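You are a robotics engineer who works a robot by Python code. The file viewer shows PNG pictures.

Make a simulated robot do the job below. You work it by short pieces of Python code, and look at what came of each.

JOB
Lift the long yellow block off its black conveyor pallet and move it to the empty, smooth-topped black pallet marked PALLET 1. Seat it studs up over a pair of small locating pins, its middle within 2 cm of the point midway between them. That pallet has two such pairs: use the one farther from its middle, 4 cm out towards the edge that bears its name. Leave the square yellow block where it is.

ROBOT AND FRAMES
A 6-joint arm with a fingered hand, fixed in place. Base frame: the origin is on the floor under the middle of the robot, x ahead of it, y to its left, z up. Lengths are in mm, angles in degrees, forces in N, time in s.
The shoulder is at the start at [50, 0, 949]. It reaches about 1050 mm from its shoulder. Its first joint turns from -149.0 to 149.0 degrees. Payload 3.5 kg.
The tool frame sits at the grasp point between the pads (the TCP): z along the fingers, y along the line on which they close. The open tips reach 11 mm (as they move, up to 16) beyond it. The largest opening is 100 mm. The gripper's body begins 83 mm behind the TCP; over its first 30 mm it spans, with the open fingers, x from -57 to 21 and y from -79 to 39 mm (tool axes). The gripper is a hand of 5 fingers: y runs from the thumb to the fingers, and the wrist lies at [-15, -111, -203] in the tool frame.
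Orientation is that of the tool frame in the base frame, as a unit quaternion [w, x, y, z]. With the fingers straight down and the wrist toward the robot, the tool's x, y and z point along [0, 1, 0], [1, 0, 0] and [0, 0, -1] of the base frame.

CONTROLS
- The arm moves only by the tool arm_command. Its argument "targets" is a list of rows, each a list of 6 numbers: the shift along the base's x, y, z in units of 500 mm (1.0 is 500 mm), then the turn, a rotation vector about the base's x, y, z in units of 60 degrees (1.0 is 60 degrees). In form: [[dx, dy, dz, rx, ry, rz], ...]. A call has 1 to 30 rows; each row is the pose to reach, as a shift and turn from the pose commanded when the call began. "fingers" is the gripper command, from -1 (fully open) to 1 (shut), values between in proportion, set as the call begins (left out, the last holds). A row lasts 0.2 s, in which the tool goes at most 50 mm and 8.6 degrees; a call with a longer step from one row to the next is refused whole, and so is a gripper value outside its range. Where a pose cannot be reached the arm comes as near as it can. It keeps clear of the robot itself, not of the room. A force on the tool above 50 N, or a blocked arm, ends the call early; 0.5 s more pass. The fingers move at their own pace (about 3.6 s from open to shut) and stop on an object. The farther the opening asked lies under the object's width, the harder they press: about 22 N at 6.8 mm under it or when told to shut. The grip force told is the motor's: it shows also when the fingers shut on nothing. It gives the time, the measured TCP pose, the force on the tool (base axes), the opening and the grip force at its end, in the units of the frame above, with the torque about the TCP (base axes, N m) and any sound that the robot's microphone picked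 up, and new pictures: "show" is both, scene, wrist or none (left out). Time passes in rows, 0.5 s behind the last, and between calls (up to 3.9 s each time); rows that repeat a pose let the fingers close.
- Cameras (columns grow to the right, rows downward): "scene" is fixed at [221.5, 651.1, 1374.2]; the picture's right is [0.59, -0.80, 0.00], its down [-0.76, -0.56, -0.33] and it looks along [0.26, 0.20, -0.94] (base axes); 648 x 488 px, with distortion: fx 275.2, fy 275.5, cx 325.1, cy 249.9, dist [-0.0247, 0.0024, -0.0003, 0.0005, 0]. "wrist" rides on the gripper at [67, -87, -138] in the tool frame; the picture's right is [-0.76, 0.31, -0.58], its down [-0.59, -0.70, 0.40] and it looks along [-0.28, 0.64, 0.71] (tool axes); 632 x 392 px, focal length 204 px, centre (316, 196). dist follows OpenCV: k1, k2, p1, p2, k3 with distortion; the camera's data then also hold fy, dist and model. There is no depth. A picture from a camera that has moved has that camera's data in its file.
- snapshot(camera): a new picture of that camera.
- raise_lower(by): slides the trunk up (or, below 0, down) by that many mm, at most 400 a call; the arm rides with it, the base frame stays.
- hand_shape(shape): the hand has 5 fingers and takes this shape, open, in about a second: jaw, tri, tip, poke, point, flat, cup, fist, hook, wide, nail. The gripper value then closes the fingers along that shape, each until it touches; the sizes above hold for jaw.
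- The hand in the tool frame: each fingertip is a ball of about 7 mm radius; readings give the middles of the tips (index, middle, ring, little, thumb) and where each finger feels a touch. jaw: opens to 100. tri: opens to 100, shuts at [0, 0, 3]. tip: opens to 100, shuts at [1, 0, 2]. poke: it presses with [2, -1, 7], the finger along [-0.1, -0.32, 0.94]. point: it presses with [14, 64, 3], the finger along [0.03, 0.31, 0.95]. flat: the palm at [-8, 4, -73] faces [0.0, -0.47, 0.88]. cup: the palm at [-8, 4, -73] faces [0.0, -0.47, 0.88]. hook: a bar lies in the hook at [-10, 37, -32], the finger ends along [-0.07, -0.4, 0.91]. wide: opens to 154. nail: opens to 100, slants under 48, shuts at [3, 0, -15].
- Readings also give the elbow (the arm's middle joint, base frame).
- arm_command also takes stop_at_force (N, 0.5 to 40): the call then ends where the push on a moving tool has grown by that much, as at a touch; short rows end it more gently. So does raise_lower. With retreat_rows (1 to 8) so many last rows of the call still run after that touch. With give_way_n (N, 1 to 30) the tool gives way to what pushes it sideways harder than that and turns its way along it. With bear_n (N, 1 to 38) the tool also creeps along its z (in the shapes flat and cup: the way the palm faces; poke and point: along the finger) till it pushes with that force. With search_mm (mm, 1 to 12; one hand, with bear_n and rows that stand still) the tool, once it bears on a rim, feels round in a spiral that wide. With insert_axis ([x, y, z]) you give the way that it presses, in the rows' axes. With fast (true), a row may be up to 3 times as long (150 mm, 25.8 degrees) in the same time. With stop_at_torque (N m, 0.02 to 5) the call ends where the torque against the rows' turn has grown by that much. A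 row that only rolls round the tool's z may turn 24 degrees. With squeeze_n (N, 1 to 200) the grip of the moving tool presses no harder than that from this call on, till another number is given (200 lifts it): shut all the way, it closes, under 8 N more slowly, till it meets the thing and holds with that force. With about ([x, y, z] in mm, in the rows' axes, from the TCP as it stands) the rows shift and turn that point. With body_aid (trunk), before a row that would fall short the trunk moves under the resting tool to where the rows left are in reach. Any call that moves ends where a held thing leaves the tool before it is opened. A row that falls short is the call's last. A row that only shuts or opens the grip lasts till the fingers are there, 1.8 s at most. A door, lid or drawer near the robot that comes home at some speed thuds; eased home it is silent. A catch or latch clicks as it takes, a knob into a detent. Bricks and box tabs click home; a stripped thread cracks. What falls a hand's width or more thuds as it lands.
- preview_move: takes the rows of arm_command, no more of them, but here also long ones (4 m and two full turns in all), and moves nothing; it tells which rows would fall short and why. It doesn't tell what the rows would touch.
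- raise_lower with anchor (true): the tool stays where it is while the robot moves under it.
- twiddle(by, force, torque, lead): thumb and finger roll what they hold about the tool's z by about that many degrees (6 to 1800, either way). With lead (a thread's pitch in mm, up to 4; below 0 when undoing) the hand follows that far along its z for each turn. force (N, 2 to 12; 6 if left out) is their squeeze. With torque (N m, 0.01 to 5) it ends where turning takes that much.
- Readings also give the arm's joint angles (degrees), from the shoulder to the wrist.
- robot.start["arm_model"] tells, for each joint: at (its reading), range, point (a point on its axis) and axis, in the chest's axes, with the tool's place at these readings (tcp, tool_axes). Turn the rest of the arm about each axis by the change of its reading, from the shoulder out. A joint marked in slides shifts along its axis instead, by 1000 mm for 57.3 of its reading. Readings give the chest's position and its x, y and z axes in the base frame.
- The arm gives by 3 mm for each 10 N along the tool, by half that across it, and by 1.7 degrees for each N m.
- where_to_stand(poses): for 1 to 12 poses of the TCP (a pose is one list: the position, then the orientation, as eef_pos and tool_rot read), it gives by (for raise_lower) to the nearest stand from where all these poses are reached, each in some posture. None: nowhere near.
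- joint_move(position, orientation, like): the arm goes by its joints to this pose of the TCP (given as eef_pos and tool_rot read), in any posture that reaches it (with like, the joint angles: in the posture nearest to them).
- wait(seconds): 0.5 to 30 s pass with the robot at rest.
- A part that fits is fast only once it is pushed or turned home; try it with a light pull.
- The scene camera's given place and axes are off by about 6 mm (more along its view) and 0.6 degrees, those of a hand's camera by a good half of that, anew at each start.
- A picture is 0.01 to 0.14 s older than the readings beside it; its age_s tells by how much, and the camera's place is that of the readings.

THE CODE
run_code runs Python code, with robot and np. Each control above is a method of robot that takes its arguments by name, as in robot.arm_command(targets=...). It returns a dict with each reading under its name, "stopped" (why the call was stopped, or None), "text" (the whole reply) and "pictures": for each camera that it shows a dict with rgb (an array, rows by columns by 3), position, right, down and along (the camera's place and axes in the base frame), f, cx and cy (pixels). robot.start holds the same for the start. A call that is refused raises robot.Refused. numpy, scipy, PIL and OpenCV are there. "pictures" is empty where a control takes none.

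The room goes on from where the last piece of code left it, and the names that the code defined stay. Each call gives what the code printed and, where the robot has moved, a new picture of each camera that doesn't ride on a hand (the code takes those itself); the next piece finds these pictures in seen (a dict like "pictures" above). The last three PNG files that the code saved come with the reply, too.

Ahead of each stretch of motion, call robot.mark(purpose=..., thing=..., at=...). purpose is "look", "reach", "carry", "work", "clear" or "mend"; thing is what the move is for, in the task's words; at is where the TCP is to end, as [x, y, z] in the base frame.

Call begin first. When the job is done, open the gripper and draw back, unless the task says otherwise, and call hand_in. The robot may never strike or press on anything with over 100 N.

Request:
begin()

```text
The code runs in /workdir/runs/start0.
time: 0.0
eef_pos: [346.9, 492.0, 1000.9]
tool_rot: [0.001, 0.707, 0.707, 0.0]
ft_force: [-0.5, -0.1, -0.7]
torque: [0.0, 0.0, 0.01]
grip_width: 99.9
gripper_force: 0.1
shape: jaw
fingertips: [[6.3, 55.3, -0.6], [-12.3, 57.5, 3.5], [-28.7, 56.8, 0.1], [-43.1, 52.1, -21.5], [0.0, -57.5, 2.4]]
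joint angles: [-68.6, 116.5, 0.0, 5.2, -34.5, -99.2, 57.5]
elbow: [206.3, 389.0, 1159.4]
trunk travel left (down, up): [-444.0, 266.0]
chest position: [0.6, 1.8, 948.4]
chest axes: [[1.0, 0.0004, 0.0001], [-0.0004, 1.0, -0.0018], [-0.0001, 0.0018, 1.0]]
at 0 s; pictures: scene
```

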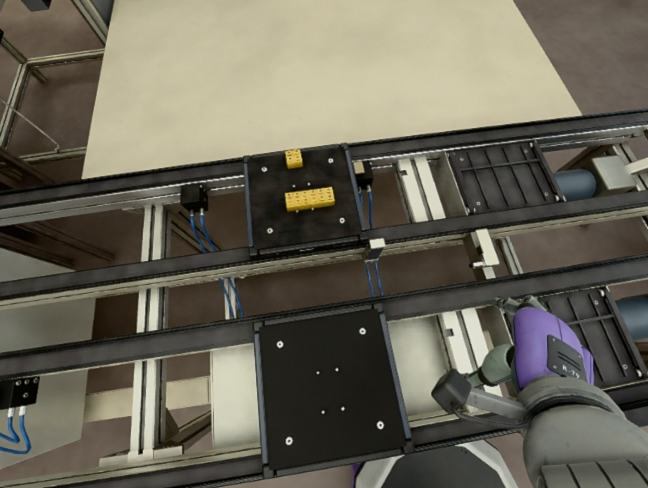

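```python
from PIL import Image
import cv2
print(robot.start.keys())
print(robot.start['arm_model'])
s=robot.snapshot(camera='scene'); w=robot.snapshot(camera='wrist')
S=s['pictures']['scene']; W=w['pictures']['wrist']
for P in (S,W):
    print({k:v for k,v in P.items() if k!='rgb'})
def crop(P,x0,y0,x1,y1,k,name):
    im=Image.fromarray(P['rgb']).crop((x0,y0,x1,y1)).resize(((x1-x0)*k,(y1-y0)*k),Image.BICUBIC); im.save(name)
crop(S,230,130,390,270,7,'a.png')
crop(S,240,290,430,488,5,'b.png')
crop(W,0,0,632,392,2,'c.png')
```

```text
dict_keys(['stopped', 'text', 'time', 'eef_pos', 'tool_rot', 'ft_force', 'torque', 'grip_width', 'gripper_force', 'shape', 'fingertips', 'joint angles', 'elbow', 'trunk travel left (down, up)', 'chest position', 'chest axes', 'pictures', 'arm_model'])
{'at': [-68.56, 116.54, 0.0, 5.22, -34.55, -99.17, 57.54], 'range': [[-147.0, 147.0], [38.0, 138.0], [0.0, 0.0], [0.0, 19.0], [-164.0, 164.0], [-115.0, 115.0], [-172.0, 172.0]], 'point': [[50.1, -1.5, -129.7], [50.1, -1.7, 0.3], [167.8, 297.8, 161.7], [204.1, 390.2, 211.5], [204.1, 390.2, 211.5], [236.8, 473.4, 256.3], [275.9, 473.5, 204.4]], 'axis': [[-0.0001, 0.0018, -1.0], [0.9308, -0.3655, -0.0007], [0.0, 0.0, 0.0], [0.327, 0.8319, 0.4483], [0.327, 0.8319, 0.4483], [0.6741, -0.5378, 0.5063], [0.6017, 0.0023, -0.7987]], 'slides': [False, False, False, True, False, False, False], 'tcp': [348.0, 488.9, 53.4], 'tool_axes': [[-0.0004, 1.0, 0.0026], [1.0, 0.0004, -0.0001], [-0.0001, 0.0026, -1.0]]}
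{'position': array([ 221.5,  651.1, 1374.2]), 'right': array([ 0.5935, -0.8049,  0.    ]), 'down': array([-0.7602, -0.5605, -0.3285]), 'along': array([ 0.2644,  0.195 , -0.9445]), 'f': 275.2, 'cx': 325.1, 'cy': 249.9, 'fy': 275.5, 'dist': array([-0.0247,  0.0024, -0.0003,  0.0005,  0.    ]), 'model': 'radial', 'age_s': 0.062}
{'position': array([ 261.4,  559.4, 1137.5]), 'right': array([ 0.3063, -0.7558,  0.5787]), 'down': array([-0.703 , -0.5895, -0.3978]), 'along': array([ 0.6418, -0.285 , -0.7119]), 'f': 204.3, 'cx': 316.0, 'cy': 196.0, 'age_s': 0.029}
at 0 s; pictures: a.png, b.png, c.png
```

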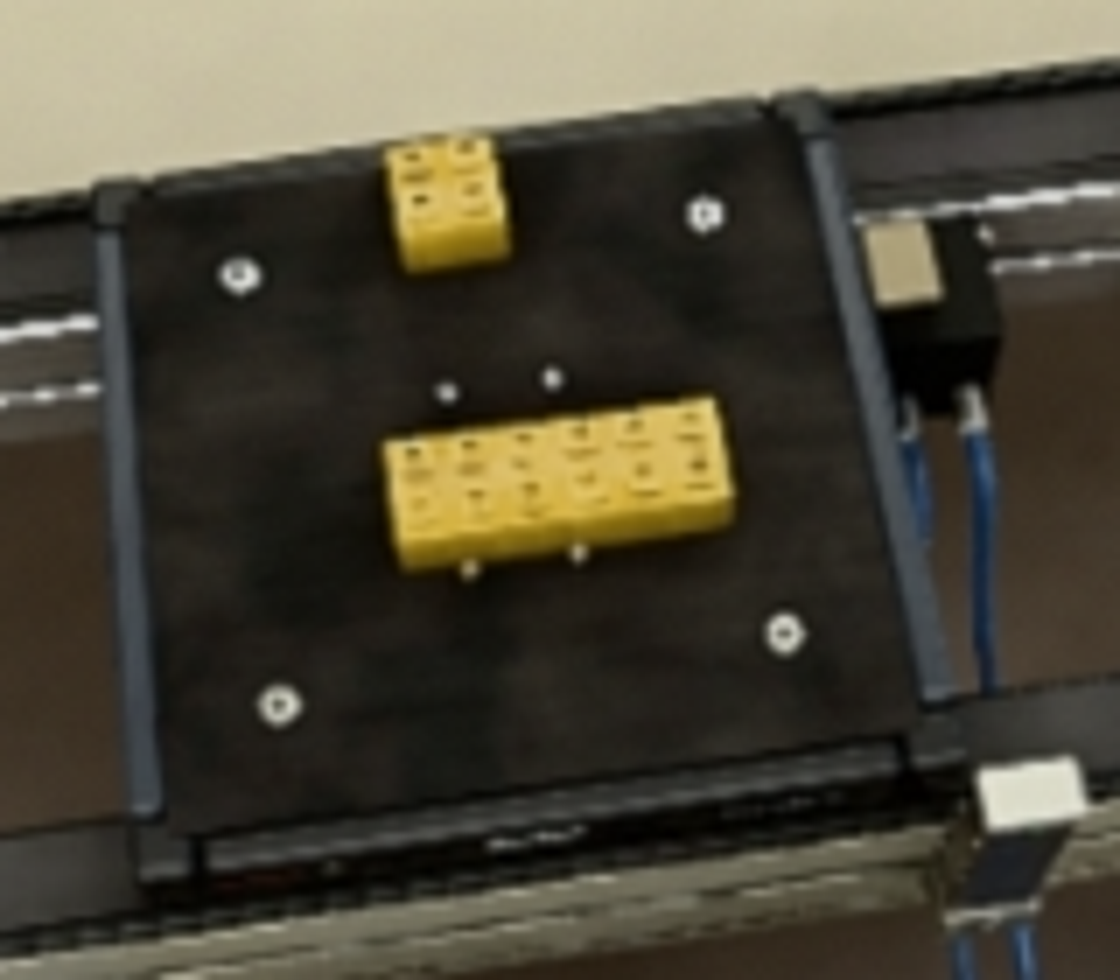

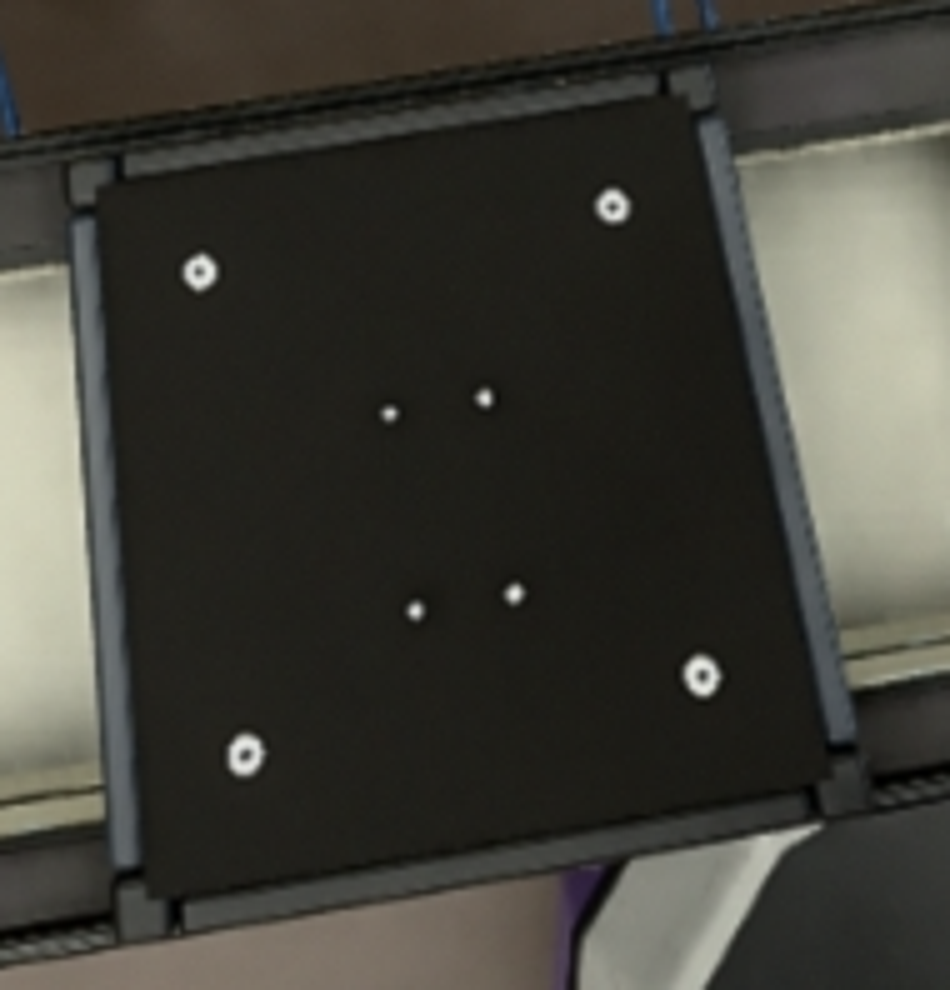

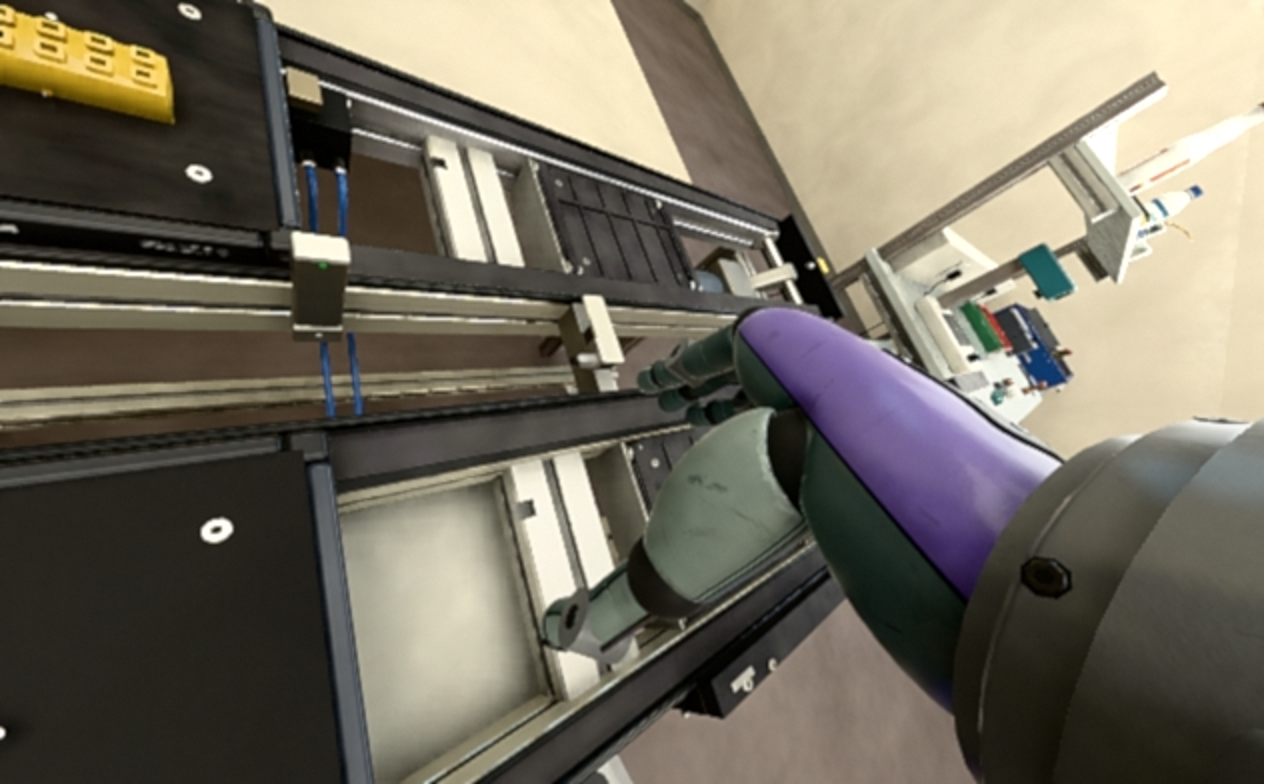

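```python
def ray(P,u,v):
    if 'dist' in P:
        K=np.array([[P['f'],0,P['cx']],[0,P.get('fy',P['f']),P['cy']],[0,0,1]])
        x,y=cv2.undistortPoints(np.array([[[u,v]]],float),K,np.array(P['dist'],float))[0,0]
    else:
        x,y=(u-P['cx'])/P['f'],(v-P['cy'])/P['f']
    d=x*np.array(P['right'])+y*np.array(P['down'])+np.array(P['along'])
    return np.array(P['position'],float),d/np.linalg.norm(d)
def tri(rs):
    A=np.zeros((3,3));b=np.zeros(3)
    for o,d in rs:
        M=np.eye(3)-np.outer(d,d);A+=M;b+=M@o
    p=np.linalg.solve(A,b)
    return p,[np.linalg.norm(np.cross(p-o,d)) for o,d in rs]
def onz(P,u,v,z):
    o,d=ray(P,u,v);return o+d*(z-o[2])/d[2]
def cen(P,u,v,r=5):
    g=P['rgb'].astype(float).mean(2)
    u0,v0=int(round(u)),int(round(v))
    x0,y0=max(u0-r,0),max(v0-r,0)
    p=g[y0:v0+r+1,x0:u0+r+1]
    bg=np.median(np.concatenate([p[0],p[-1],p[:,0],p[:,-1]]))
    wt=np.clip(p-bg-0.15*(p.max()-bg),0,None)
    yy,xx=np.mgrid[:p.shape[0],:p.shape[1]]
    return (wt*xx).sum()/wt.sum()+x0,(wt*yy).sum()/wt.sum()+y0
src=[cen(S,*p) for p in [(264,169),(330.3,160),(341.7,220),(269.5,230.2)]]
dst=[cen(S,240+a/5-.5,290+b/5-.5,6) for a,b in [(200,272),(612,206),(702,676),(245,755)]]
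pins=[cen(S,240+a/5-.5,290+b/5-.5,4) for a,b in [(390,413),(484,398),(415,610),(514,594)]]
print(src,dst,pins)
wa=[cen(W,95,5,7),cen(W,99,86,9),cen(W,108,265,11)]
print(wa)
for a,b in zip([src[1],src[2],dst[1]],wa):
    print(tri([ray(S,*a),ray(W,*b)]))
```

```text
[(np.float64(263.9431648940171), np.float64(169.00910896153326)), (np.float64(330.32613398985376), np.float64(160.13880185019397)), (np.float64(341.6343142063103), np.float64(219.9767206146804)), (np.float64(269.55111805163307), np.float64(230.2538791241652))] [(np.float64(279.6027851458886), np.float64(343.9862903466158)), (np.float64(362.1181882951654), np.float64(330.7684885496183)), (np.float64(379.8753903773452), np.float64(424.71925705027354)), (np.float64(288.62690498032134), np.float64(440.49788417719645))] [(np.float64(317.44475816027654), np.float64(372.2329471989867)), (np.float64(336.46547781912807), np.float64(369.17885331062786)), (np.float64(322.63914521612435), np.float64(411.69742593491986)), (np.float64(342.44417825311945), np.float64(408.3037718360071))]
[(np.float64(94.51574399225937), np.float64(5.376423215194308)), (np.float64(99.00399384374363), np.float64(86.3071315486074)), (np.float64(107.92237593724825), np.float64(264.75492258610103))]
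(array([545.74258796, 876.92380678, 853.93261045]), [np.float64(1.2862320083792784), np.float64(1.2862320083792684)])
(array([437.92219307, 769.6386182 , 856.79873481]), [np.float64(1.4047237891114746), np.float64(1.404723789111472)])
(array([279.38480576, 612.96576661, 869.65909891]), [np.float64(0.5910038555657943), np.float64(0.5910038555657593)])
at 0 s; pictures: none, as the robot has not moved
```

```python
np.set_printoptions(precision=1,suppress=True)
for z in (855,865):
    print('z',z)
    for nm,L in (('src',src),('dst',dst)):
        Q=np.array([onz(S,*p,z) for p in L]);print(nm,Q,Q.mean(0),[ (round(np.linalg.norm(Q[i]-Q[(i+1)%4]),1), round(np.degrees(np.arctan2(*(Q[(i+1)%4]-Q[i])[[1,0]])),1)) for i in range(4)])
    Q=np.array([onz(S,*p,z+3) for p in pins]);print(Q,Q[:2].mean(0),Q[2:].mean(0),np.linalg.norm(Q[0]-Q[1]),np.linalg.norm(Q[2]-Q[3]))
    for a,b in [(447,392),(552,378),(470,570),(578,553),(405,572),(733,522)]:
        print(onz(S,230+a/7-.5,130+b/7-.5,z))
crop(W,0,0,160,140,7,'a.png')
crop(S,275,175,345,220,16,'b.png')
```

```text
z 855
src [[439.5 981.6 855. ]
 [546.4 876.1 855. ]
 [440.1 769.7 855. ]
 [333.5 875.3 855. ]] [439.9 875.7 855. ] [(np.float64(150.2), np.float64(-44.6)), (np.float64(150.4), np.float64(-135.0)), (np.float64(150.1), np.float64(135.3)), (np.float64(150.1), np.float64(45.1))]
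dst [[174.9 718.1 855. ]
 [281.7 612.  855. ]
 [174.7 504.4 855. ]
 [ 67.6 611.5 855. ]] [174.7 611.5 855. ] [(np.float64(150.5), np.float64(-44.8)), (np.float64(151.7), np.float64(-134.8)), (np.float64(151.5), np.float64(135.0)), (np.float64(151.2), np.float64(44.8))]
[[178.2 635.7 858. ]
 [201.7 612.1 858. ]
 [134.7 592.3 858. ]
 [158.3 568.7 858. ]] [189.9 623.9 858. ] [146.5 580.5 858. ] 33.294684046014815 33.38071356737905
[445.2 902.  855. ]
[468.5 878.7 855. ]
[401.1 857.9 855. ]
[424.8 835.2 855. ]
[389.  873.2 855. ]
[461.1 803.8 855. ]
z 865
src [[435.3 975.2 865. ]
 [540.1 871.7 865. ]
 [435.9 767.4 865. ]
 [331.4 871.  865. ]] [435.7 871.3 865. ] [(np.float64(147.3), np.float64(-44.6)), (np.float64(147.5), np.float64(-135.0)), (np.float64(147.2), np.float64(135.3)), (np.float64(147.2), np.float64(45.1))]
dst [[175.8 716.8 865. ]
 [280.5 612.7 865. ]
 [175.6 507.2 865. ]
 [ 70.6 612.3 865. ]] [175.6 612.3 865. ] [(np.float64(147.6), np.float64(-44.8)), (np.float64(148.8), np.float64(-134.8)), (np.float64(148.6), np.float64(135.0)), (np.float64(148.3), np.float64(44.8))]
[[179.  636.  868. ]
 [202.  612.8 868. ]
 [136.4 593.5 868. ]
 [159.6 570.3 868. ]] [190.5 624.4 868. ] [148.  581.9 868. ] 32.64968822954804 32.734051158092335
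[440.9 897.2 865. ]
[463.8 874.3 865. ]
[397.6 853.9 865. ]
[420.9 831.7 865. ]
[385.7 868.9 865. ]
[456.5 800.8 865. ]
at 0 s; pictures: a.png, b.png
```

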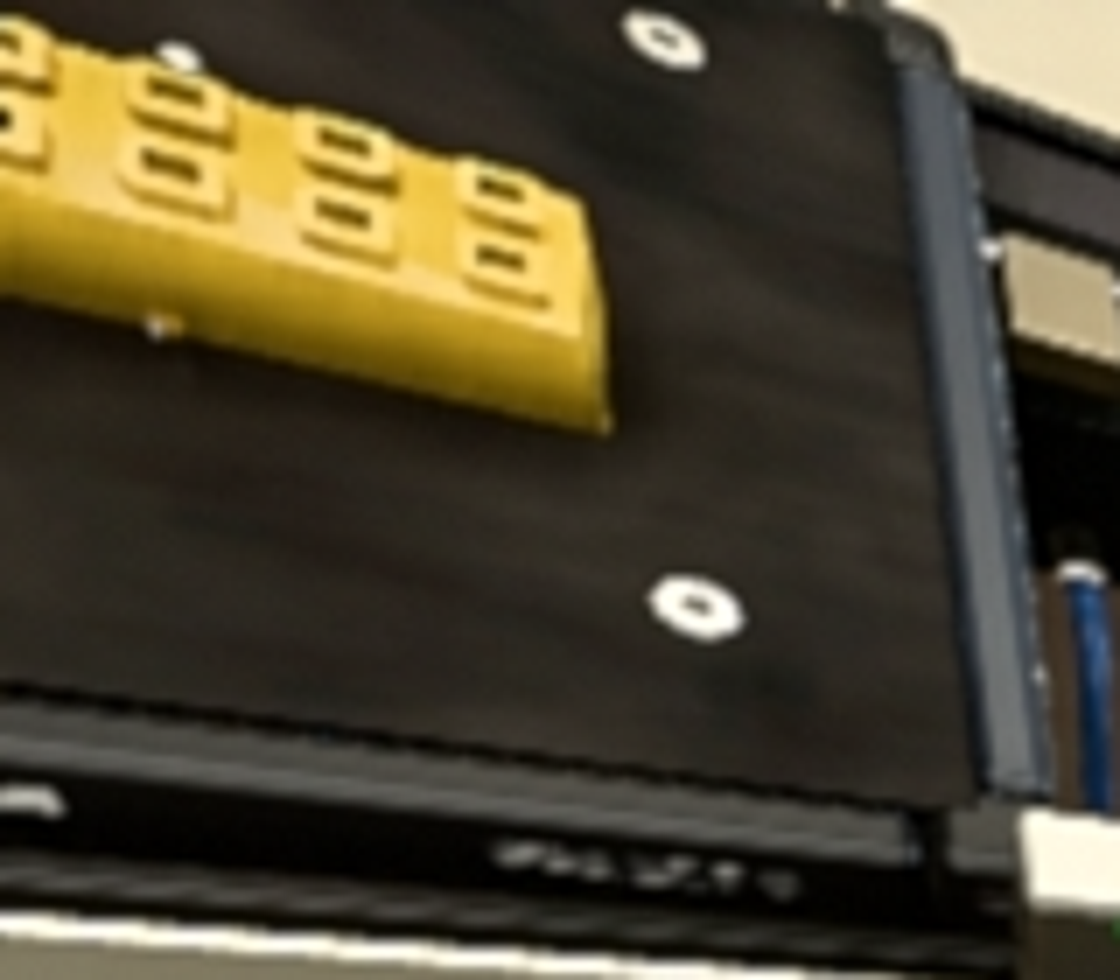

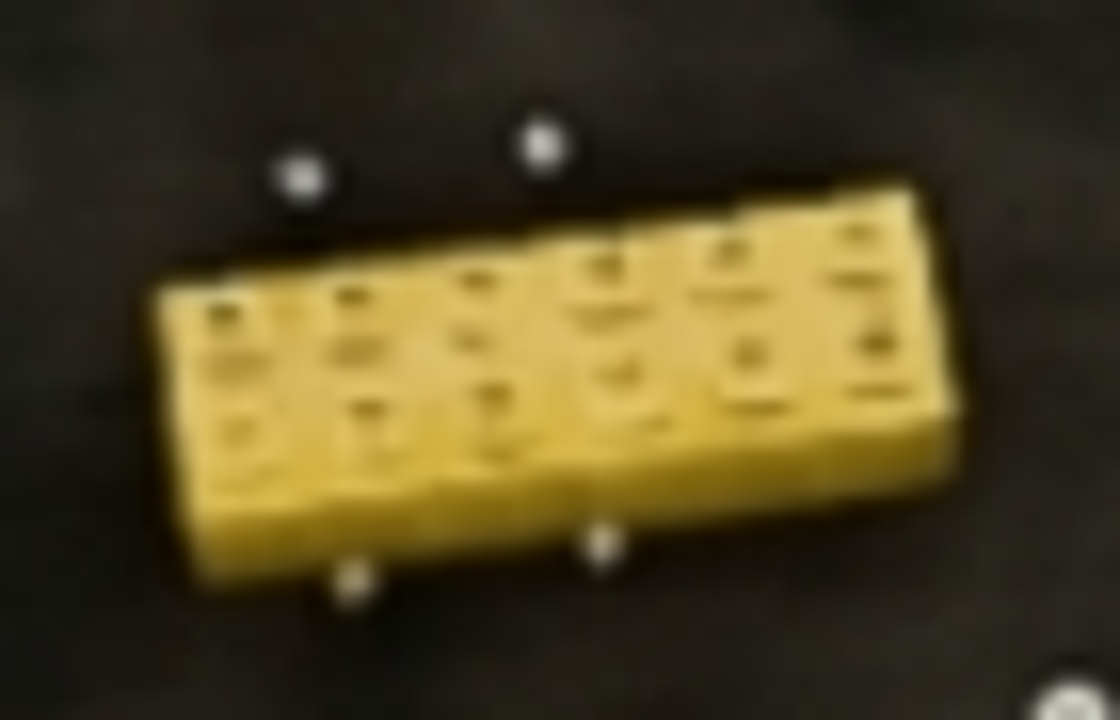

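```python
from scipy.spatial.transform import Rotation as Rot
def q2R(q): return Rot.from_quat([q[1],q[2],q[3],q[0]])
def R2q(R):
    q=R.as_quat();return [q[3],q[0],q[1],q[2]]
R0=Rot.from_matrix(np.array([[0,1,0],[1,0,0],[0,0,-1]]).T)
def Ryaw(a): return Rot.from_euler('z',a,degrees=True)*R0
def rows_line(d,rv=(0,0,0),n=10):
    t=np.arange(1,n+1)/n; s=t*t*(3-2*t)
    return [list(np.array(d)*k/500)+list(np.array(rv)*k/60) for k in s]
print([onz(S,230+a/7-.5,130+b/7-.5,857) for a,b in [(405,272),(510,255)]])
p0=np.array(robot.start['eef_pos'])
print(robot.where_to_stand(poses=[[436,850,872]+R2q(Ryaw(45)),[436,850,950]+R2q(Ryaw(45)),[147,581,872]+R2q(Ryaw(45)),[147,581,940]+R2q(Ryaw(45))])['text'])
rows=[list((np.array(p)-p0)/500)+[0,0,45/60] for p in [(434,847,940),(436,850,872),(436,850,930),(147,581,930),(147,581,872)]]
print(robot.preview_move(targets=rows)['text'])
```

```text
[array([470.8, 939.3, 857. ]), array([495.6, 916.4, 857. ])]
by: None
would fall short: row 1, 2, 3 (row 1: joint 3 at its end (1 is at the shoulder); short by 31.0 mm and 4.0 degrees; another posture of the arm reaches the last pose; with body_aid the robot looks for a place from which the rows are in reach)
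fingertips at the last pose, as now bent (base frame): [[183.0, 624.0, 872.0], [196.0, 613.0, 868.0], [208.0, 601.0, 872.0], [216.0, 588.0, 893.0], [107.0, 540.0, 869.0]]
at 0 s; pictures: scene
```

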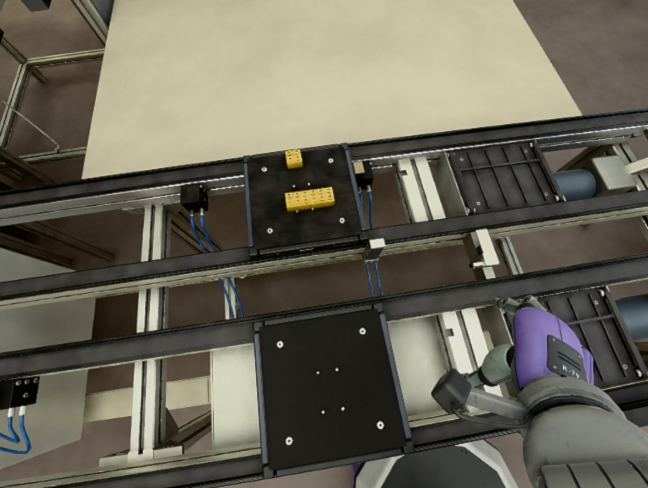

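```python
am=robot.start['arm_model']
sh=np.array(am['point'][1]); wr=np.array(am['point'][5]); ax=np.array(am['axis'][3])
L0=np.linalg.norm(wr-sh); print(L0, L0-5.22/57.3*1000, L0+(19-5.22)/57.3*1000)
wt=np.array(am['tool_axes'])@(wr-np.array(am['tcp'])); print(wt)
def Rt(yaw,tilt):
    R=Ryaw(yaw); x=R.as_matrix()[:,0]
    return Rot.from_rotvec(-x*np.radians(tilt))*R
print(Rt(45,5).as_matrix().round(3).tolist())
u=np.array([.7071,-.7071,0]); v=np.array([.7071,.7071,0])
def Lw(p,R,shz): return np.linalg.norm(np.array(p)+R.apply(wt)-np.array([50.7,0.1,shz]))
for off in (0,12):
  for t in (2,3,4,5,6,7,8):
    pg=np.array([436,850,872])+off*u; pp=np.array([147,581,872])+off*u
    r=robot.where_to_stand(poses=[list(pg)+R2q(Rt(45,t))])
    r2=robot.where_to_stand(poses=[list(pp)+R2q(Rt(45,t))])
    print(off,t,[round(Lw(pg,Rt(45,t),z),1) for z in (949,1060)],[round(Lw(pp,Rt(45,t),z),1) for z in (949,1060)],r['text'],r2['text'])
```

```text
571.0629562491337 479.9634798093431 811.5516124445962
[ -14.9 -111.2 -202.9]
[[-0.707, 0.704, 0.062], [0.707, 0.704, 0.062], [0.0, 0.087, -0.996]]
0 2 [np.float64(826.7), np.float64(817.8)] [np.float64(502.3), np.float64(487.4)] by: None by: 0.0
0 3 [np.float64(823.3), np.float64(814.6)] [np.float64(499.3), np.float64(484.8)] by: None by: 0.0
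0 4 [np.float64(819.8), np.float64(811.4)] [np.float64(496.4), np.float64(482.3)] by: None by: 0.0
0 5 [np.float64(816.5), np.float64(808.3)] [np.float64(493.5), np.float64(479.8)] by: None by: 0.0
0 6 [np.float64(813.1), np.float64(805.2)] [np.float64(490.6), np.float64(477.3)] by: None by: 0.0
0 7 [np.float64(809.8), np.float64(802.1)] [np.float64(487.7), np.float64(474.9)] by: None by: 0.0
0 8 [np.float64(806.5), np.float64(799.1)] [np.float64(484.9), np.float64(472.6)] by: None by: 0.0
12 2 [np.float64(822.3), np.float64(813.2)] [np.float64(494.6), np.float64(479.4)] by: None by: 0.0
12 3 [np.float64(818.8), np.float64(810.0)] [np.float64(491.5), np.float64(476.8)] by: None by: 0.0
12 4 [np.float64(815.3), np.float64(806.8)] [np.float64(488.5), np.float64(474.2)] by: None by: 0.0
12 5 [np.float64(811.9), np.float64(803.7)] [np.float64(485.6), np.float64(471.7)] by: None by: 0.0
12 6 [np.float64(808.5), np.float64(800.6)] [np.float64(482.6), np.float64(469.2)] by: None by: 0.0
12 7 [np.float64(805.2), np.float64(797.5)] [np.float64(479.7), np.float64(466.7)] by: None by: -100.0
12 8 [np.float64(801.9), np.float64(794.5)] [np.float64(476.8), np.float64(464.3)] by: None by: -100.0
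at 0 s; pictures: scene
```

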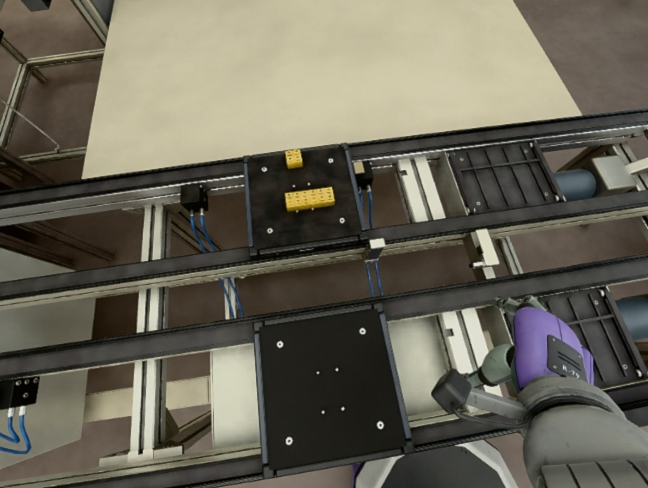

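```python
def prev(poses,pc=p0,Rc=R0):
    rows=[list((np.array(p)-pc)/500)+list((R*Rc.inv()).as_rotvec(degrees=True)/60) for p,R in poses]
    return robot.preview_move(targets=rows)['text']
from scipy.optimize import least_squares
def fk(q,chest):
    R=Rot.identity();t=np.zeros(3)
    for i in range(7):
        a=np.array(am['axis'][i]);p=np.array(am['point'][i]);dq=q[i]-am['at'][i]
        if np.linalg.norm(a)<.5: continue
        if am['slides'][i]: Ri=Rot.identity();ti=a*dq/57.3*1000
        else: Ri=Rot.from_rotvec(a*np.radians(dq));ti=p-Ri.apply(p)
        t=t+R.apply(ti);R=R*Ri
    return R.apply(am['tcp'])+t+chest, R*Rot.from_matrix(np.array(am['tool_axes']).T)
def ik(p,R,cz=948.4,q0=None):
    q0=np.array(am['at'] if q0 is None else q0,float)
    def f(q):
        pp,RR=fk(q,np.array([.6,1.8,cz]));return np.r_[pp-p,(RR*R.inv()).as_rotvec()*300,q[2]]
    return least_squares(f,q0).x
for t in (4,6,7,8,10,15,20):
    pg=np.array([436,850,872])
    print(t,ik(pg,Rt(45,t)),ik(pg,Rt(45,t),1060),prev([(pg,Rt(45,t))]).split('\n')[0],robot.where_to_stand(poses=[list(pg)+R2q(Rt(45,t))])['text'])
```

```text
4 [-67.7  98.2  -0.   19.5 -17.  -60.6  26. ] [-67.7  90.4  -0.   19.  -18.5 -53.2  28.9] every row is in reach by: None
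6 [-67.9  97.9   0.   19.1 -18.2 -58.7  26.8] [-67.9  90.   -0.   18.6 -20.  -51.2  30. ] every row is in reach by: None
7 [-68.   97.8  -0.   18.9 -18.8 -57.7  27.3] [-68.   89.9  -0.   18.5 -20.7 -50.2  30.6] every row is in reach by: None
8 [-68.1  97.7  -0.   18.7 -19.4 -56.7  27.7] [-68.1  89.7   0.   18.3 -21.5 -49.2  31.2] every row is in reach by: None
10 [-68.3  97.4   0.   18.3 -20.8 -54.7  28.7] [-68.3  89.3  -0.   18.  -23.2 -47.3  32.5] every row is in reach by: None
15 [-68.7  96.5  -0.   17.5 -24.6 -49.8  31.6] [-68.7  88.4   0.   17.2 -28.1 -42.5  36.6] every row is in reach by: None
20 [-69.1  95.6   0.   16.6 -29.1 -44.9  35.2] [-69.1  87.2   0.   16.5 -34.  -37.8  41.8] every row is in reach by: 0.0
at 0 s; pictures: scene
```

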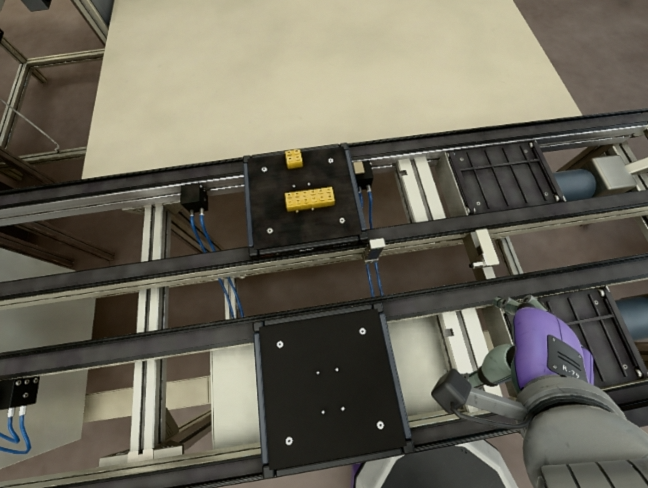

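```python
pc=p0.copy(); Rc=R0
def go(poses,**kw):
    global pc,Rc
    rows=[list((np.array(p,float)-pc)/500)+list((R*Rc.inv()).as_rotvec(degrees=True)/60) for p,R in poses]
    r=robot.arm_command(targets=[[float(x) for x in row] for row in rows],**kw)
    if r['stopped']: pc=np.array(r['eef_pos'],float); Rc=q2R(r['tool_rot'])
    else: pc=np.array(poses[-1][0],float); Rc=poses[-1][1]
    print(r['text']); return r
def line(p,R,n):
    t=np.arange(1,n+1)/n; s=t*t*(3-2*t); rv=(R*Rc.inv()).as_rotvec()
    return [(pc+(np.array(p)-pc)*k,Rot.from_rotvec(rv*k)*Rc) for k in s]
ph=np.array([436,850,925.])+11*u-16*v
print(ph,Lw(ph,Rt(45,5.5),949))
robot.mark(purpose='reach',thing='long yellow block',at=[444,842,876])
r=robot.hand_shape(shape='tri');print(r['text'])
r=go(line(ph,Rt(45,5.5),13),fingers=-0.3)
w1=robot.snapshot(camera='wrist');W1=w1['pictures']['wrist'];print(w1['text'])
crop(W1,0,0,632,392,2,'a.png')
```

```text
[432.5 830.9 925. ] 805.2716531304766
time: 0.9
eef_pos: [346.7, 491.5, 1001.1]
tool_rot: [0.001, 0.707, 0.707, 0.0]
ft_force: [0.2, -0.2, -0.1]
torque: [-0.01, 0.0, 0.02]
grip_width: 99.6
gripper_force: 0.1
shape: tri
fingertips: [[8.5, 54.3, -0.2], [-8.4, 56.5, 4.0], [-24.6, -14.3, -34.9], [-35.0, -14.4, -41.2], [0.0, -57.5, 2.4]]
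joint angles: [-68.6, 116.6, 0.0, 5.2, -34.6, -99.3, 57.5]
elbow: [206.3, 389.0, 1159.4]
trunk travel left (down, up): [-444.0, 266.0]
chest position: [0.6, 1.8, 948.4]
chest axes: [[1.0, 0.0, 0.0001], [0.0, 1.0, -0.0018], [-0.0001, 0.0018, 1.0]]
time: 4.5
eef_pos: [433.3, 832.5, 927.5]
tool_rot: [0.02, 0.382, 0.923, 0.044]
ft_force: [-0.1, 0.6, -1.7]
torque: [-0.01, 0.02, 0.01]
grip_width: 65.9
gripper_force: 0.1
shape: tri
fingertips: [[8.8, 39.2, 3.8], [-8.3, 38.9, 4.1], [-24.1, -15.6, -41.4], [-33.9, -15.3, -49.3], [0.1, -40.9, 2.6]]
joint angles: [-67.4, 102.3, 0.0, 18.7, -17.0, -63.0, 24.7]
elbow: [316.4, 636.2, 1100.3]
joints allow a turn about the tool's z of: [10.0, -30.0]
trunk travel left (down, up): [-444.0, 266.0]
chest position: [1.7, 2.0, 947.9]
chest axes: [[1.0, 0.0, -0.0001], [0.0, 1.0, -0.0024], [0.0001, 0.0024, 1.0]]
taken
at 5 s; pictures: scene, a.png
```

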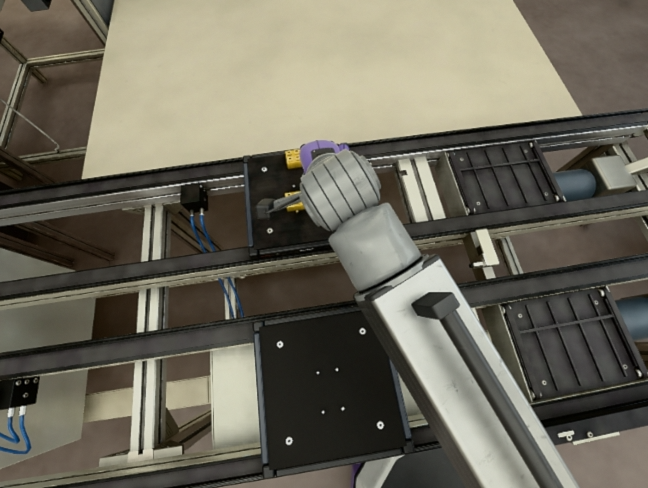

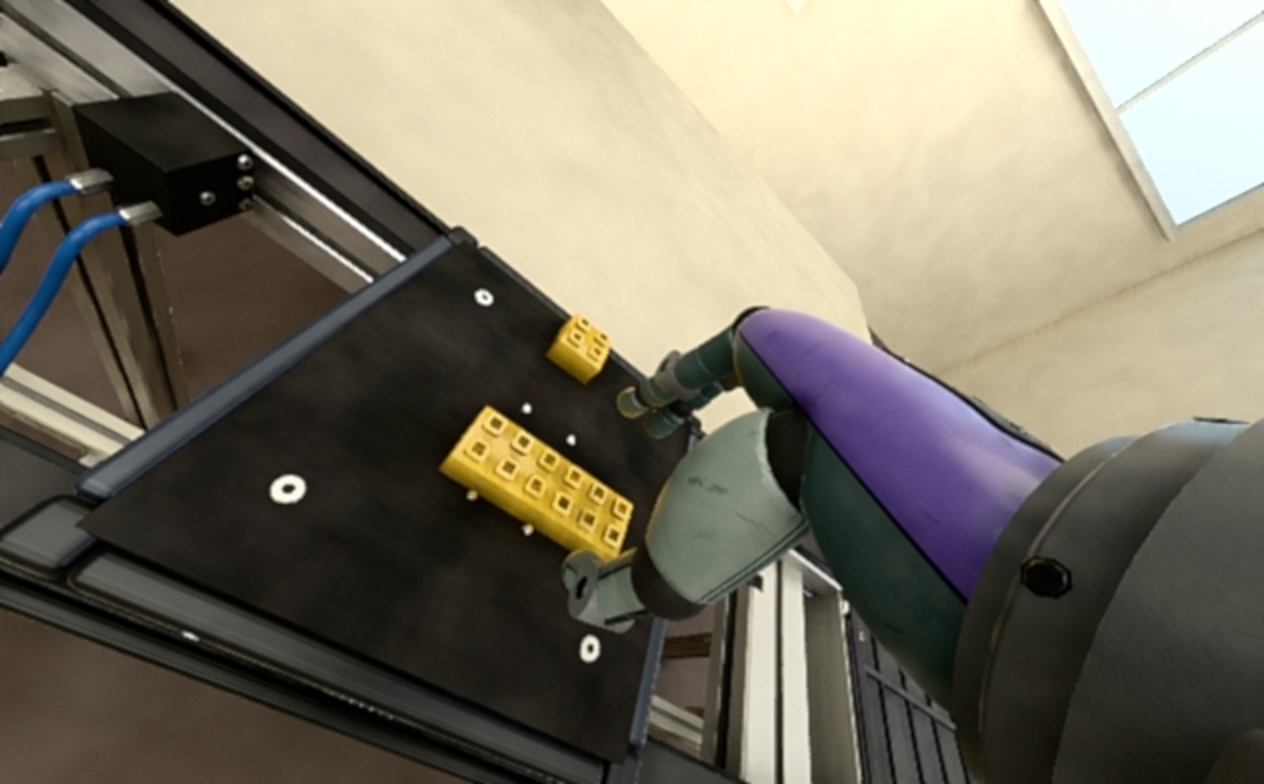

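```python
w1=robot.snapshot(camera='wrist');W1=w1['pictures']['wrist'];print({k:v_ for k,v_ in w1.items() if k!='pictures'})
print({k:(np.array(x).round(4).tolist()) for k,x in W1.items() if k!='rgb'})
crop(W1,205,185,335,295,10,'a.png')
sc1={0:cen(W1,242,148.5,7),3:cen(W1,143.5,244,12),2:cen(W1,294.5,324,8)}
print(sc1)
for i in sc1: print(i,tri([ray(S,*src[i]),ray(W1,*sc1[i])]))
print(tri([ray(W,*wa[1]),ray(W1,*sc1[2])]))
ps=[cen(S,275+a/16-.5,175+b/16-.5,3) for a,b in [(301,177),(541,145)]]+[(275+a/16-.5,175+b/16-.5) for a,b in [(354,581),(603,544)]]
pw=[cen(W1,263,203.7,4),cen(W1,285,219.5,4),(235.7,247.3),(263.5,264.5)]
for a,b in zip(ps,pw): print(tri([ray(S,*a),ray(W1,*b)]))
```

```text
{'stopped': None, 'text': 'taken', 'taken': ''}
{'position': [316.1, 810.4, 1055.9], 'right': [0.7092, -0.3587, 0.6069], 'down': [-0.0513, -0.8849, -0.463], 'along': [0.7031, 0.2972, -0.646], 'f': 204.3, 'cx': 316.0, 'cy': 196.0, 'age_s': 0.035}
{0: (np.float64(241.5375433943129), np.float64(148.30463782813902)), 3: (np.float64(143.5167473987355), np.float64(244.1386818788688)), 2: (np.float64(294.52272535477135), np.float64(323.9856625730085))}
0 (array([446. , 991.2, 839.7]), [np.float64(0.15301226490323053), np.float64(0.15301226490293024)])
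3 (array([329.1, 866.1, 875.9]), [np.float64(0.16254600027317764), np.float64(0.16254600027305102)])
2 (array([436. , 767.7, 859.1]), [np.float64(2.305189231566305), np.float64(2.305189231566328)])
(array([433.8, 767.3, 859.9]), [np.float64(0.6261693242201436), np.float64(0.6261693242199823)])
(array([445.3, 900.9, 852.4]), [np.float64(2.0028385760989784), np.float64(2.0028385760991845)])
(array([465.9, 875.2, 857.6]), [np.float64(2.289498109572076), np.float64(2.2894981095722033)])
(array([394.2, 851.1, 870.4]), [np.float64(1.7558359753224235), np.float64(1.7558359753223496)])
(array([418.5, 829.9, 865.8]), [np.float64(2.3195929733777896), np.float64(2.319592973377552)])
at 5 s; pictures: a.png
```

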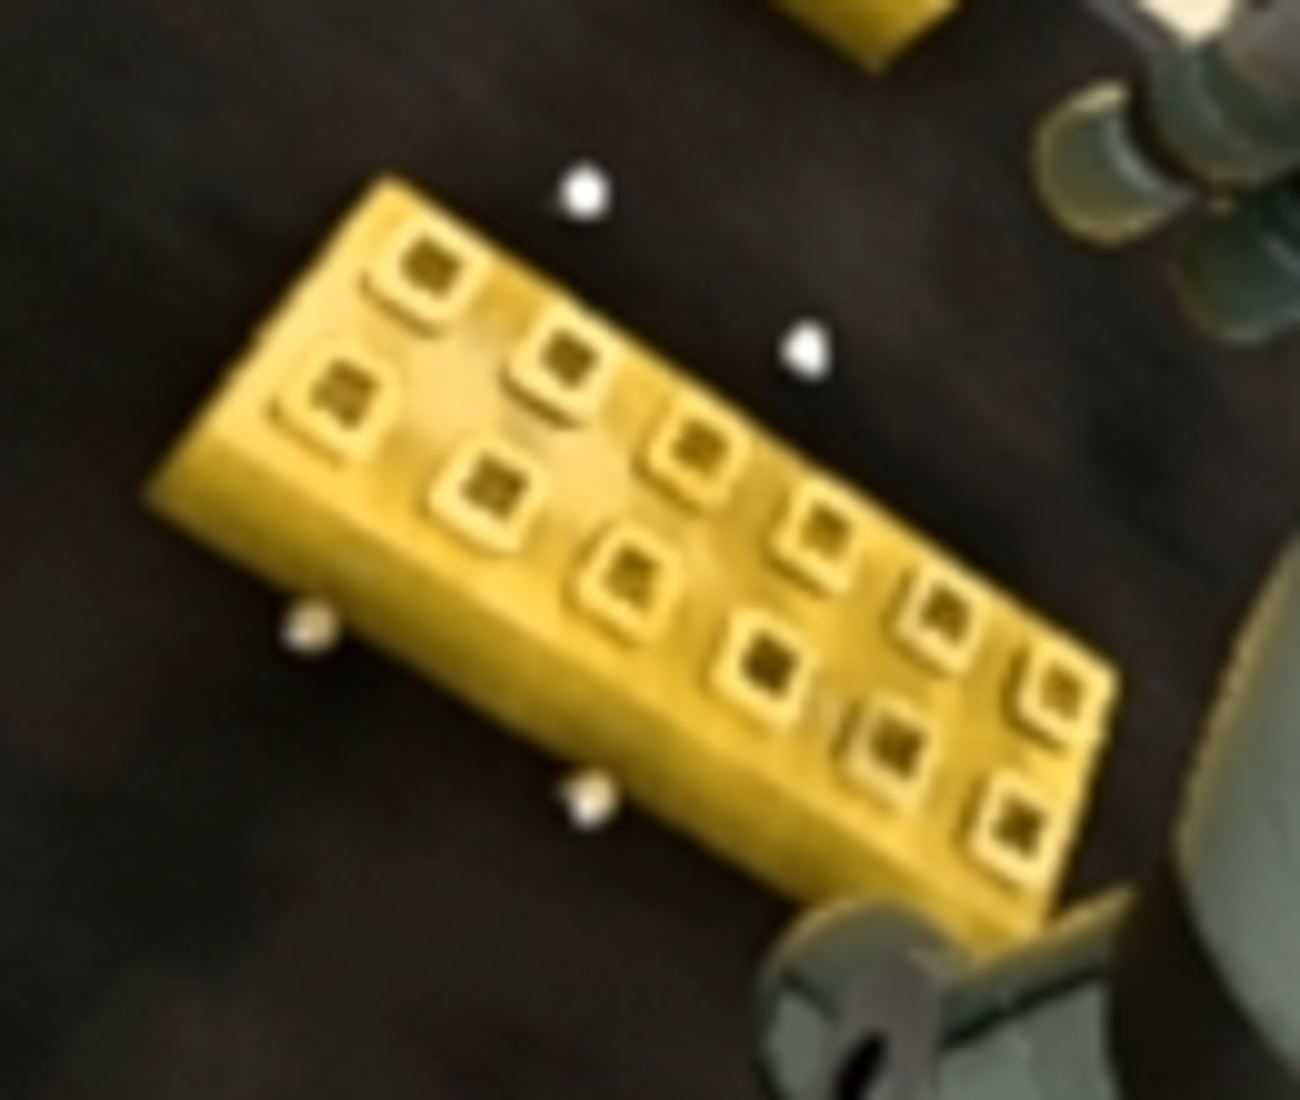

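```python
def proj(P,X,dp=np.zeros(6)):
    Rm=np.array([P['right'],P['down'],P['along']]);Xc=Rm@(np.array(X)-np.array(P['position']))
    Xc=Rot.from_rotvec(np.radians(dp[3:])).apply(Xc-dp[:3])
    if 'dist' in P:
        K=np.array([[P['f'],0,P['cx']],[0,P['fy'],P['cy']],[0,0,1]])
        return cv2.projectPoints(Xc[None],np.zeros(3),np.zeros(3),K,np.array(P['dist'],float))[0].ravel()
    return np.array([P['cx']+P['f']*Xc[0]/Xc[2],P['cy']+P['f']*Xc[1]/Xc[2]])
cams={'S':S,'W0':W,'W1':W1}
c1=lambda a,b:(205+a/10-.5,185+b/10-.5); cs=lambda a,b:(275+a/16-.5,175+b/16-.5); c0=lambda a,b:(a/7-.5,b/7-.5)
obs=[]
for i in range(4):
    obs+=[('S',('s',i),src[i],.25),('S',('s',4+i),dst[i],.25),('S',('p',i),ps[i],.4),('S',('p',4+i),pins[i],.3),('W1',('p',i),pw[i],.4)]
obs+=[('W0',('s',1),wa[0],.3),('W0',('s',2),wa[1],.3),('W0',('s',5),wa[2],.3),('W0',('p',3),c0(163,326),.7),('W0',('p',1),c0(178,57),.8)]
obs+=[('W1',('s',i),sc1[i],.3) for i in sc1]
st1=[[(343,397),(492,487),(630,577),(765,665),(893,746),(1018,828)],[(432,267),(567,360),(698,446),(823,531),(945,612),(1063,690)]]
sts=[[(238,430),(367,411),(492,397),(620,375),(747,355),(876,342)],[(225,315),(351,297),(478,281),(605,265),(731,251),(857,233)]]
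st0=[[None,None,None,(170,167),(342,218),(500,259)],[None,None,None,(175,95),(342,143),(498,190)]]
for j in range(2):
    for i in range(6):
        obs+=[('W1',('st',i,j),c1(*st1[j][i]),.5),('S',('st',i,j),cs(*sts[j][i]),.6)]
        if st0[j][i]: obs+=[('W0',('st',i,j),c0(*st0[j][i]),.6)]
obs+=[('W1',('c',-1,-1,0),c1(142,497),.7),('W1',('c',-1,1,1),c1(385,172),.7),('W1',('c',1,1,1),c1(1120,675),.7),('W1',('c',-1,-1,1),c1(205,425),1),
      ('W0',('c',1,-1,0),c0(608,435),.7),('W0',('c',1,-1,1),c0(582,335),1),('W0',('c',1,1,1),c0(583,200),.8),
      ('S',('c',-1,-1,0),cs(205,588),.8),('S',('c',1,-1,0),cs(955,478),.8),('S',('c',1,-1,1),cs(958,412),.8),('S',('c',1,1,1),cs(910,188),.8),('S',('c',-1,1,1),cs(155,290),.8)]
def unpack(x):
    return dict(ds=x[:6],dw=x[6:12],z=x[12],hp=x[13],s=x[14:30].reshape(8,2),p=x[30:46].reshape(8,2),b=x[46:54],shot=x[54:].reshape(-1,6))
def point(U,k):
    if k[0]=='s': return np.r_[U['s'][k[1]],U['z']+.5]
    if k[0]=='p': return np.r_[U['p'][k[1]],U['z']+U['hp']]
    if k[0]=='X': return np.array(k[1])
    bx,by,a,pit,hs,L,Wd,H=U['b'];a=np.radians(a);uu=np.array([np.cos(a),np.sin(a),0]);vv=np.array([-np.sin(a),np.cos(a),0]);c=np.array([bx,by,U['z']])
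    if k[0]=='st': return c+uu*(k[1]-2.5)*pit+vv*(k[2]-.5)*pit+[0,0,hs]
    return c+uu*k[1]*L/2+vv*k[2]*Wd/2+[0,0,H*k[3]]
def dcam(U,c): return U['ds'] if c=='S' else U['dw']+U['shot'][int(c[1:])]
def res(x):
    U=unpack(x);r=[(proj(cams[c],point(U,k),dcam(U,c))-np.array(uv))/sg for c,k,uv,sg in obs]
    r+=[U['ds']/[4,4,6,.4,.4,.4],U['dw']/[2.2,2.2,3,.25,.25,.25],(U['shot']/[.8,.8,.8,.12,.12,.12]).ravel()]
    return np.concatenate(r)
x0=np.r_[np.zeros(12),860,3,np.array([onz(S,*p,860)[:2] for p in src+dst]).ravel(),np.array([onz(S,*p,862)[:2] for p in ps+pins]).ravel(),434,847,-44,16,23,96,32,19,np.zeros(12)]
sol=least_squares(res,x0);U=unpack(sol.x);sd=unpack(np.sqrt(np.diag(np.linalg.inv(sol.jac.T@sol.jac))))
np.set_printoptions(precision=2)
print(sol.cost*2,len(sol.fun))
for k in U: print(k,U[k],'+-',sd[k] if k in('z','hp','b') else '')
Rm=q2R(r['tool_rot'])
for t in r['fingertips']: print(proj(W1,np.array(r['eef_pos'])+Rm.apply(t),U['dw']))
print(np.array(r['eef_pos'])+Rm.apply([67,-87,-138]), pc+Rc.apply([67,-87,-138]))
```

```text
18.651644910043725 164
ds [ 0.97  2.23  8.25  0.05  0.2  -0.28] +- 
dw [ 1.27 -0.6  -0.4   0.04  0.1   0.13] +- 
z 860.206339443502 +- 3.562305520964991
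hp 4.583301195588157 +- 0.7883430526033689
s [[434.05 973.79]
 [537.25 869.97]
 [433.85 767.14]
 [330.75 870.62]
 [175.65 717.77]
 [279.12 614.21]
 [174.78 509.97]
 [ 70.86 614.38]] +- 
p [[437.4  893.66]
 [459.91 871.05]
 [395.46 851.66]
 [417.78 828.83]
 [178.65 637.54]
 [201.38 614.58]
 [136.33 595.61]
 [159.21 572.69]] +- 
b [430.37 845.81 -45.07  16.01  22.03  96.93  32.42  18.64] +- [3.15 2.14 0.32 0.16 0.51 0.98 0.8  0.75]
shot [[ 0.12  0.09 -0.13  0.    0.01 -0.  ]
 [ 0.05 -0.17  0.1   0.01  0.01  0.03]] +- 
[315.41 199.17]
[328.2  209.59]
[365.08 259.01]
[384.02 263.85]
[291.24 284.48]
[ 314.99  809.48 1056.24] [ 314.5   807.7  1054.03]
at 5 s; pictures: none, as the robot has not moved
```

```python
bc=np.r_[U['b'][:2],0]
pg=bc+14*u+[0,0,875.5]
bias=np.array([0.8,1.6,1.5])
robot.mark(purpose='reach',thing='long yellow block',at=[round(float(a)) for a in pg])
pa=pg+[0,0,11]-bias; Rg=Rt(45,4.8)
n=6;poses=[]
for i in range(1,n+1):
    t=i/n;s=t*t*(3-2*t);t2=min(1,t*1.35);s2=t2*t2*(3-2*t2)
    p=pc+(pa-pc)*np.array([s2,s2,s]);R=Rt(45,5.5-.7*s);poses.append((p,R));print(p,Lw(p+bias,R,948.5))
r=go(poses)
W2=robot.snapshot(camera='wrist')['pictures']['wrist']
print(W2['position'])
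crop(W2,230,170,400,330,7,'a.png')
```

```text
[433.37 831.35 922.04] 807.7332059312341
[435.44 832.35 914.63] 808.3802941180174
[437.73 833.46 905.  ] 808.9928478468729
[439.27 834.21 895.37] 809.1104655911574
[439.47 834.31 887.96] 808.4613206275167
[439.47 834.31 885.  ] 808.1546536105636
time: 6.8
eef_pos: [443.1, 833.8, 885.7]
tool_rot: [0.019, 0.382, 0.923, 0.041]
ft_force: [-0.1, -0.3, 0.4]
torque: [0.02, 0.02, 0.01]
grip_width: 65.9
gripper_force: 0.0
shape: tri
fingertips: [[8.8, 39.2, 3.8], [-8.3, 38.9, 4.1], [-24.1, -15.6, -41.4], [-33.9, -15.3, -49.3], [0.1, -40.9, 2.6]]
joint angles: [-66.9, 99.4, 0.0, 18.6, -16.8, -60.5, 25.0]
elbow: [320.3, 641.2, 1060.2]
joints allow a turn about the tool's z of: [10.0, -30.0]
trunk travel left (down, up): [-444.0, 266.0]
chest position: [1.8, 2.1, 947.9]
chest axes: [[1.0, 0.0, -0.0002], [0.0, 1.0, -0.0025], [0.0002, 0.0025, 1.0]]
[ 324.5  812.3 1012.7]
at 7 s; pictures: scene, a.png
```

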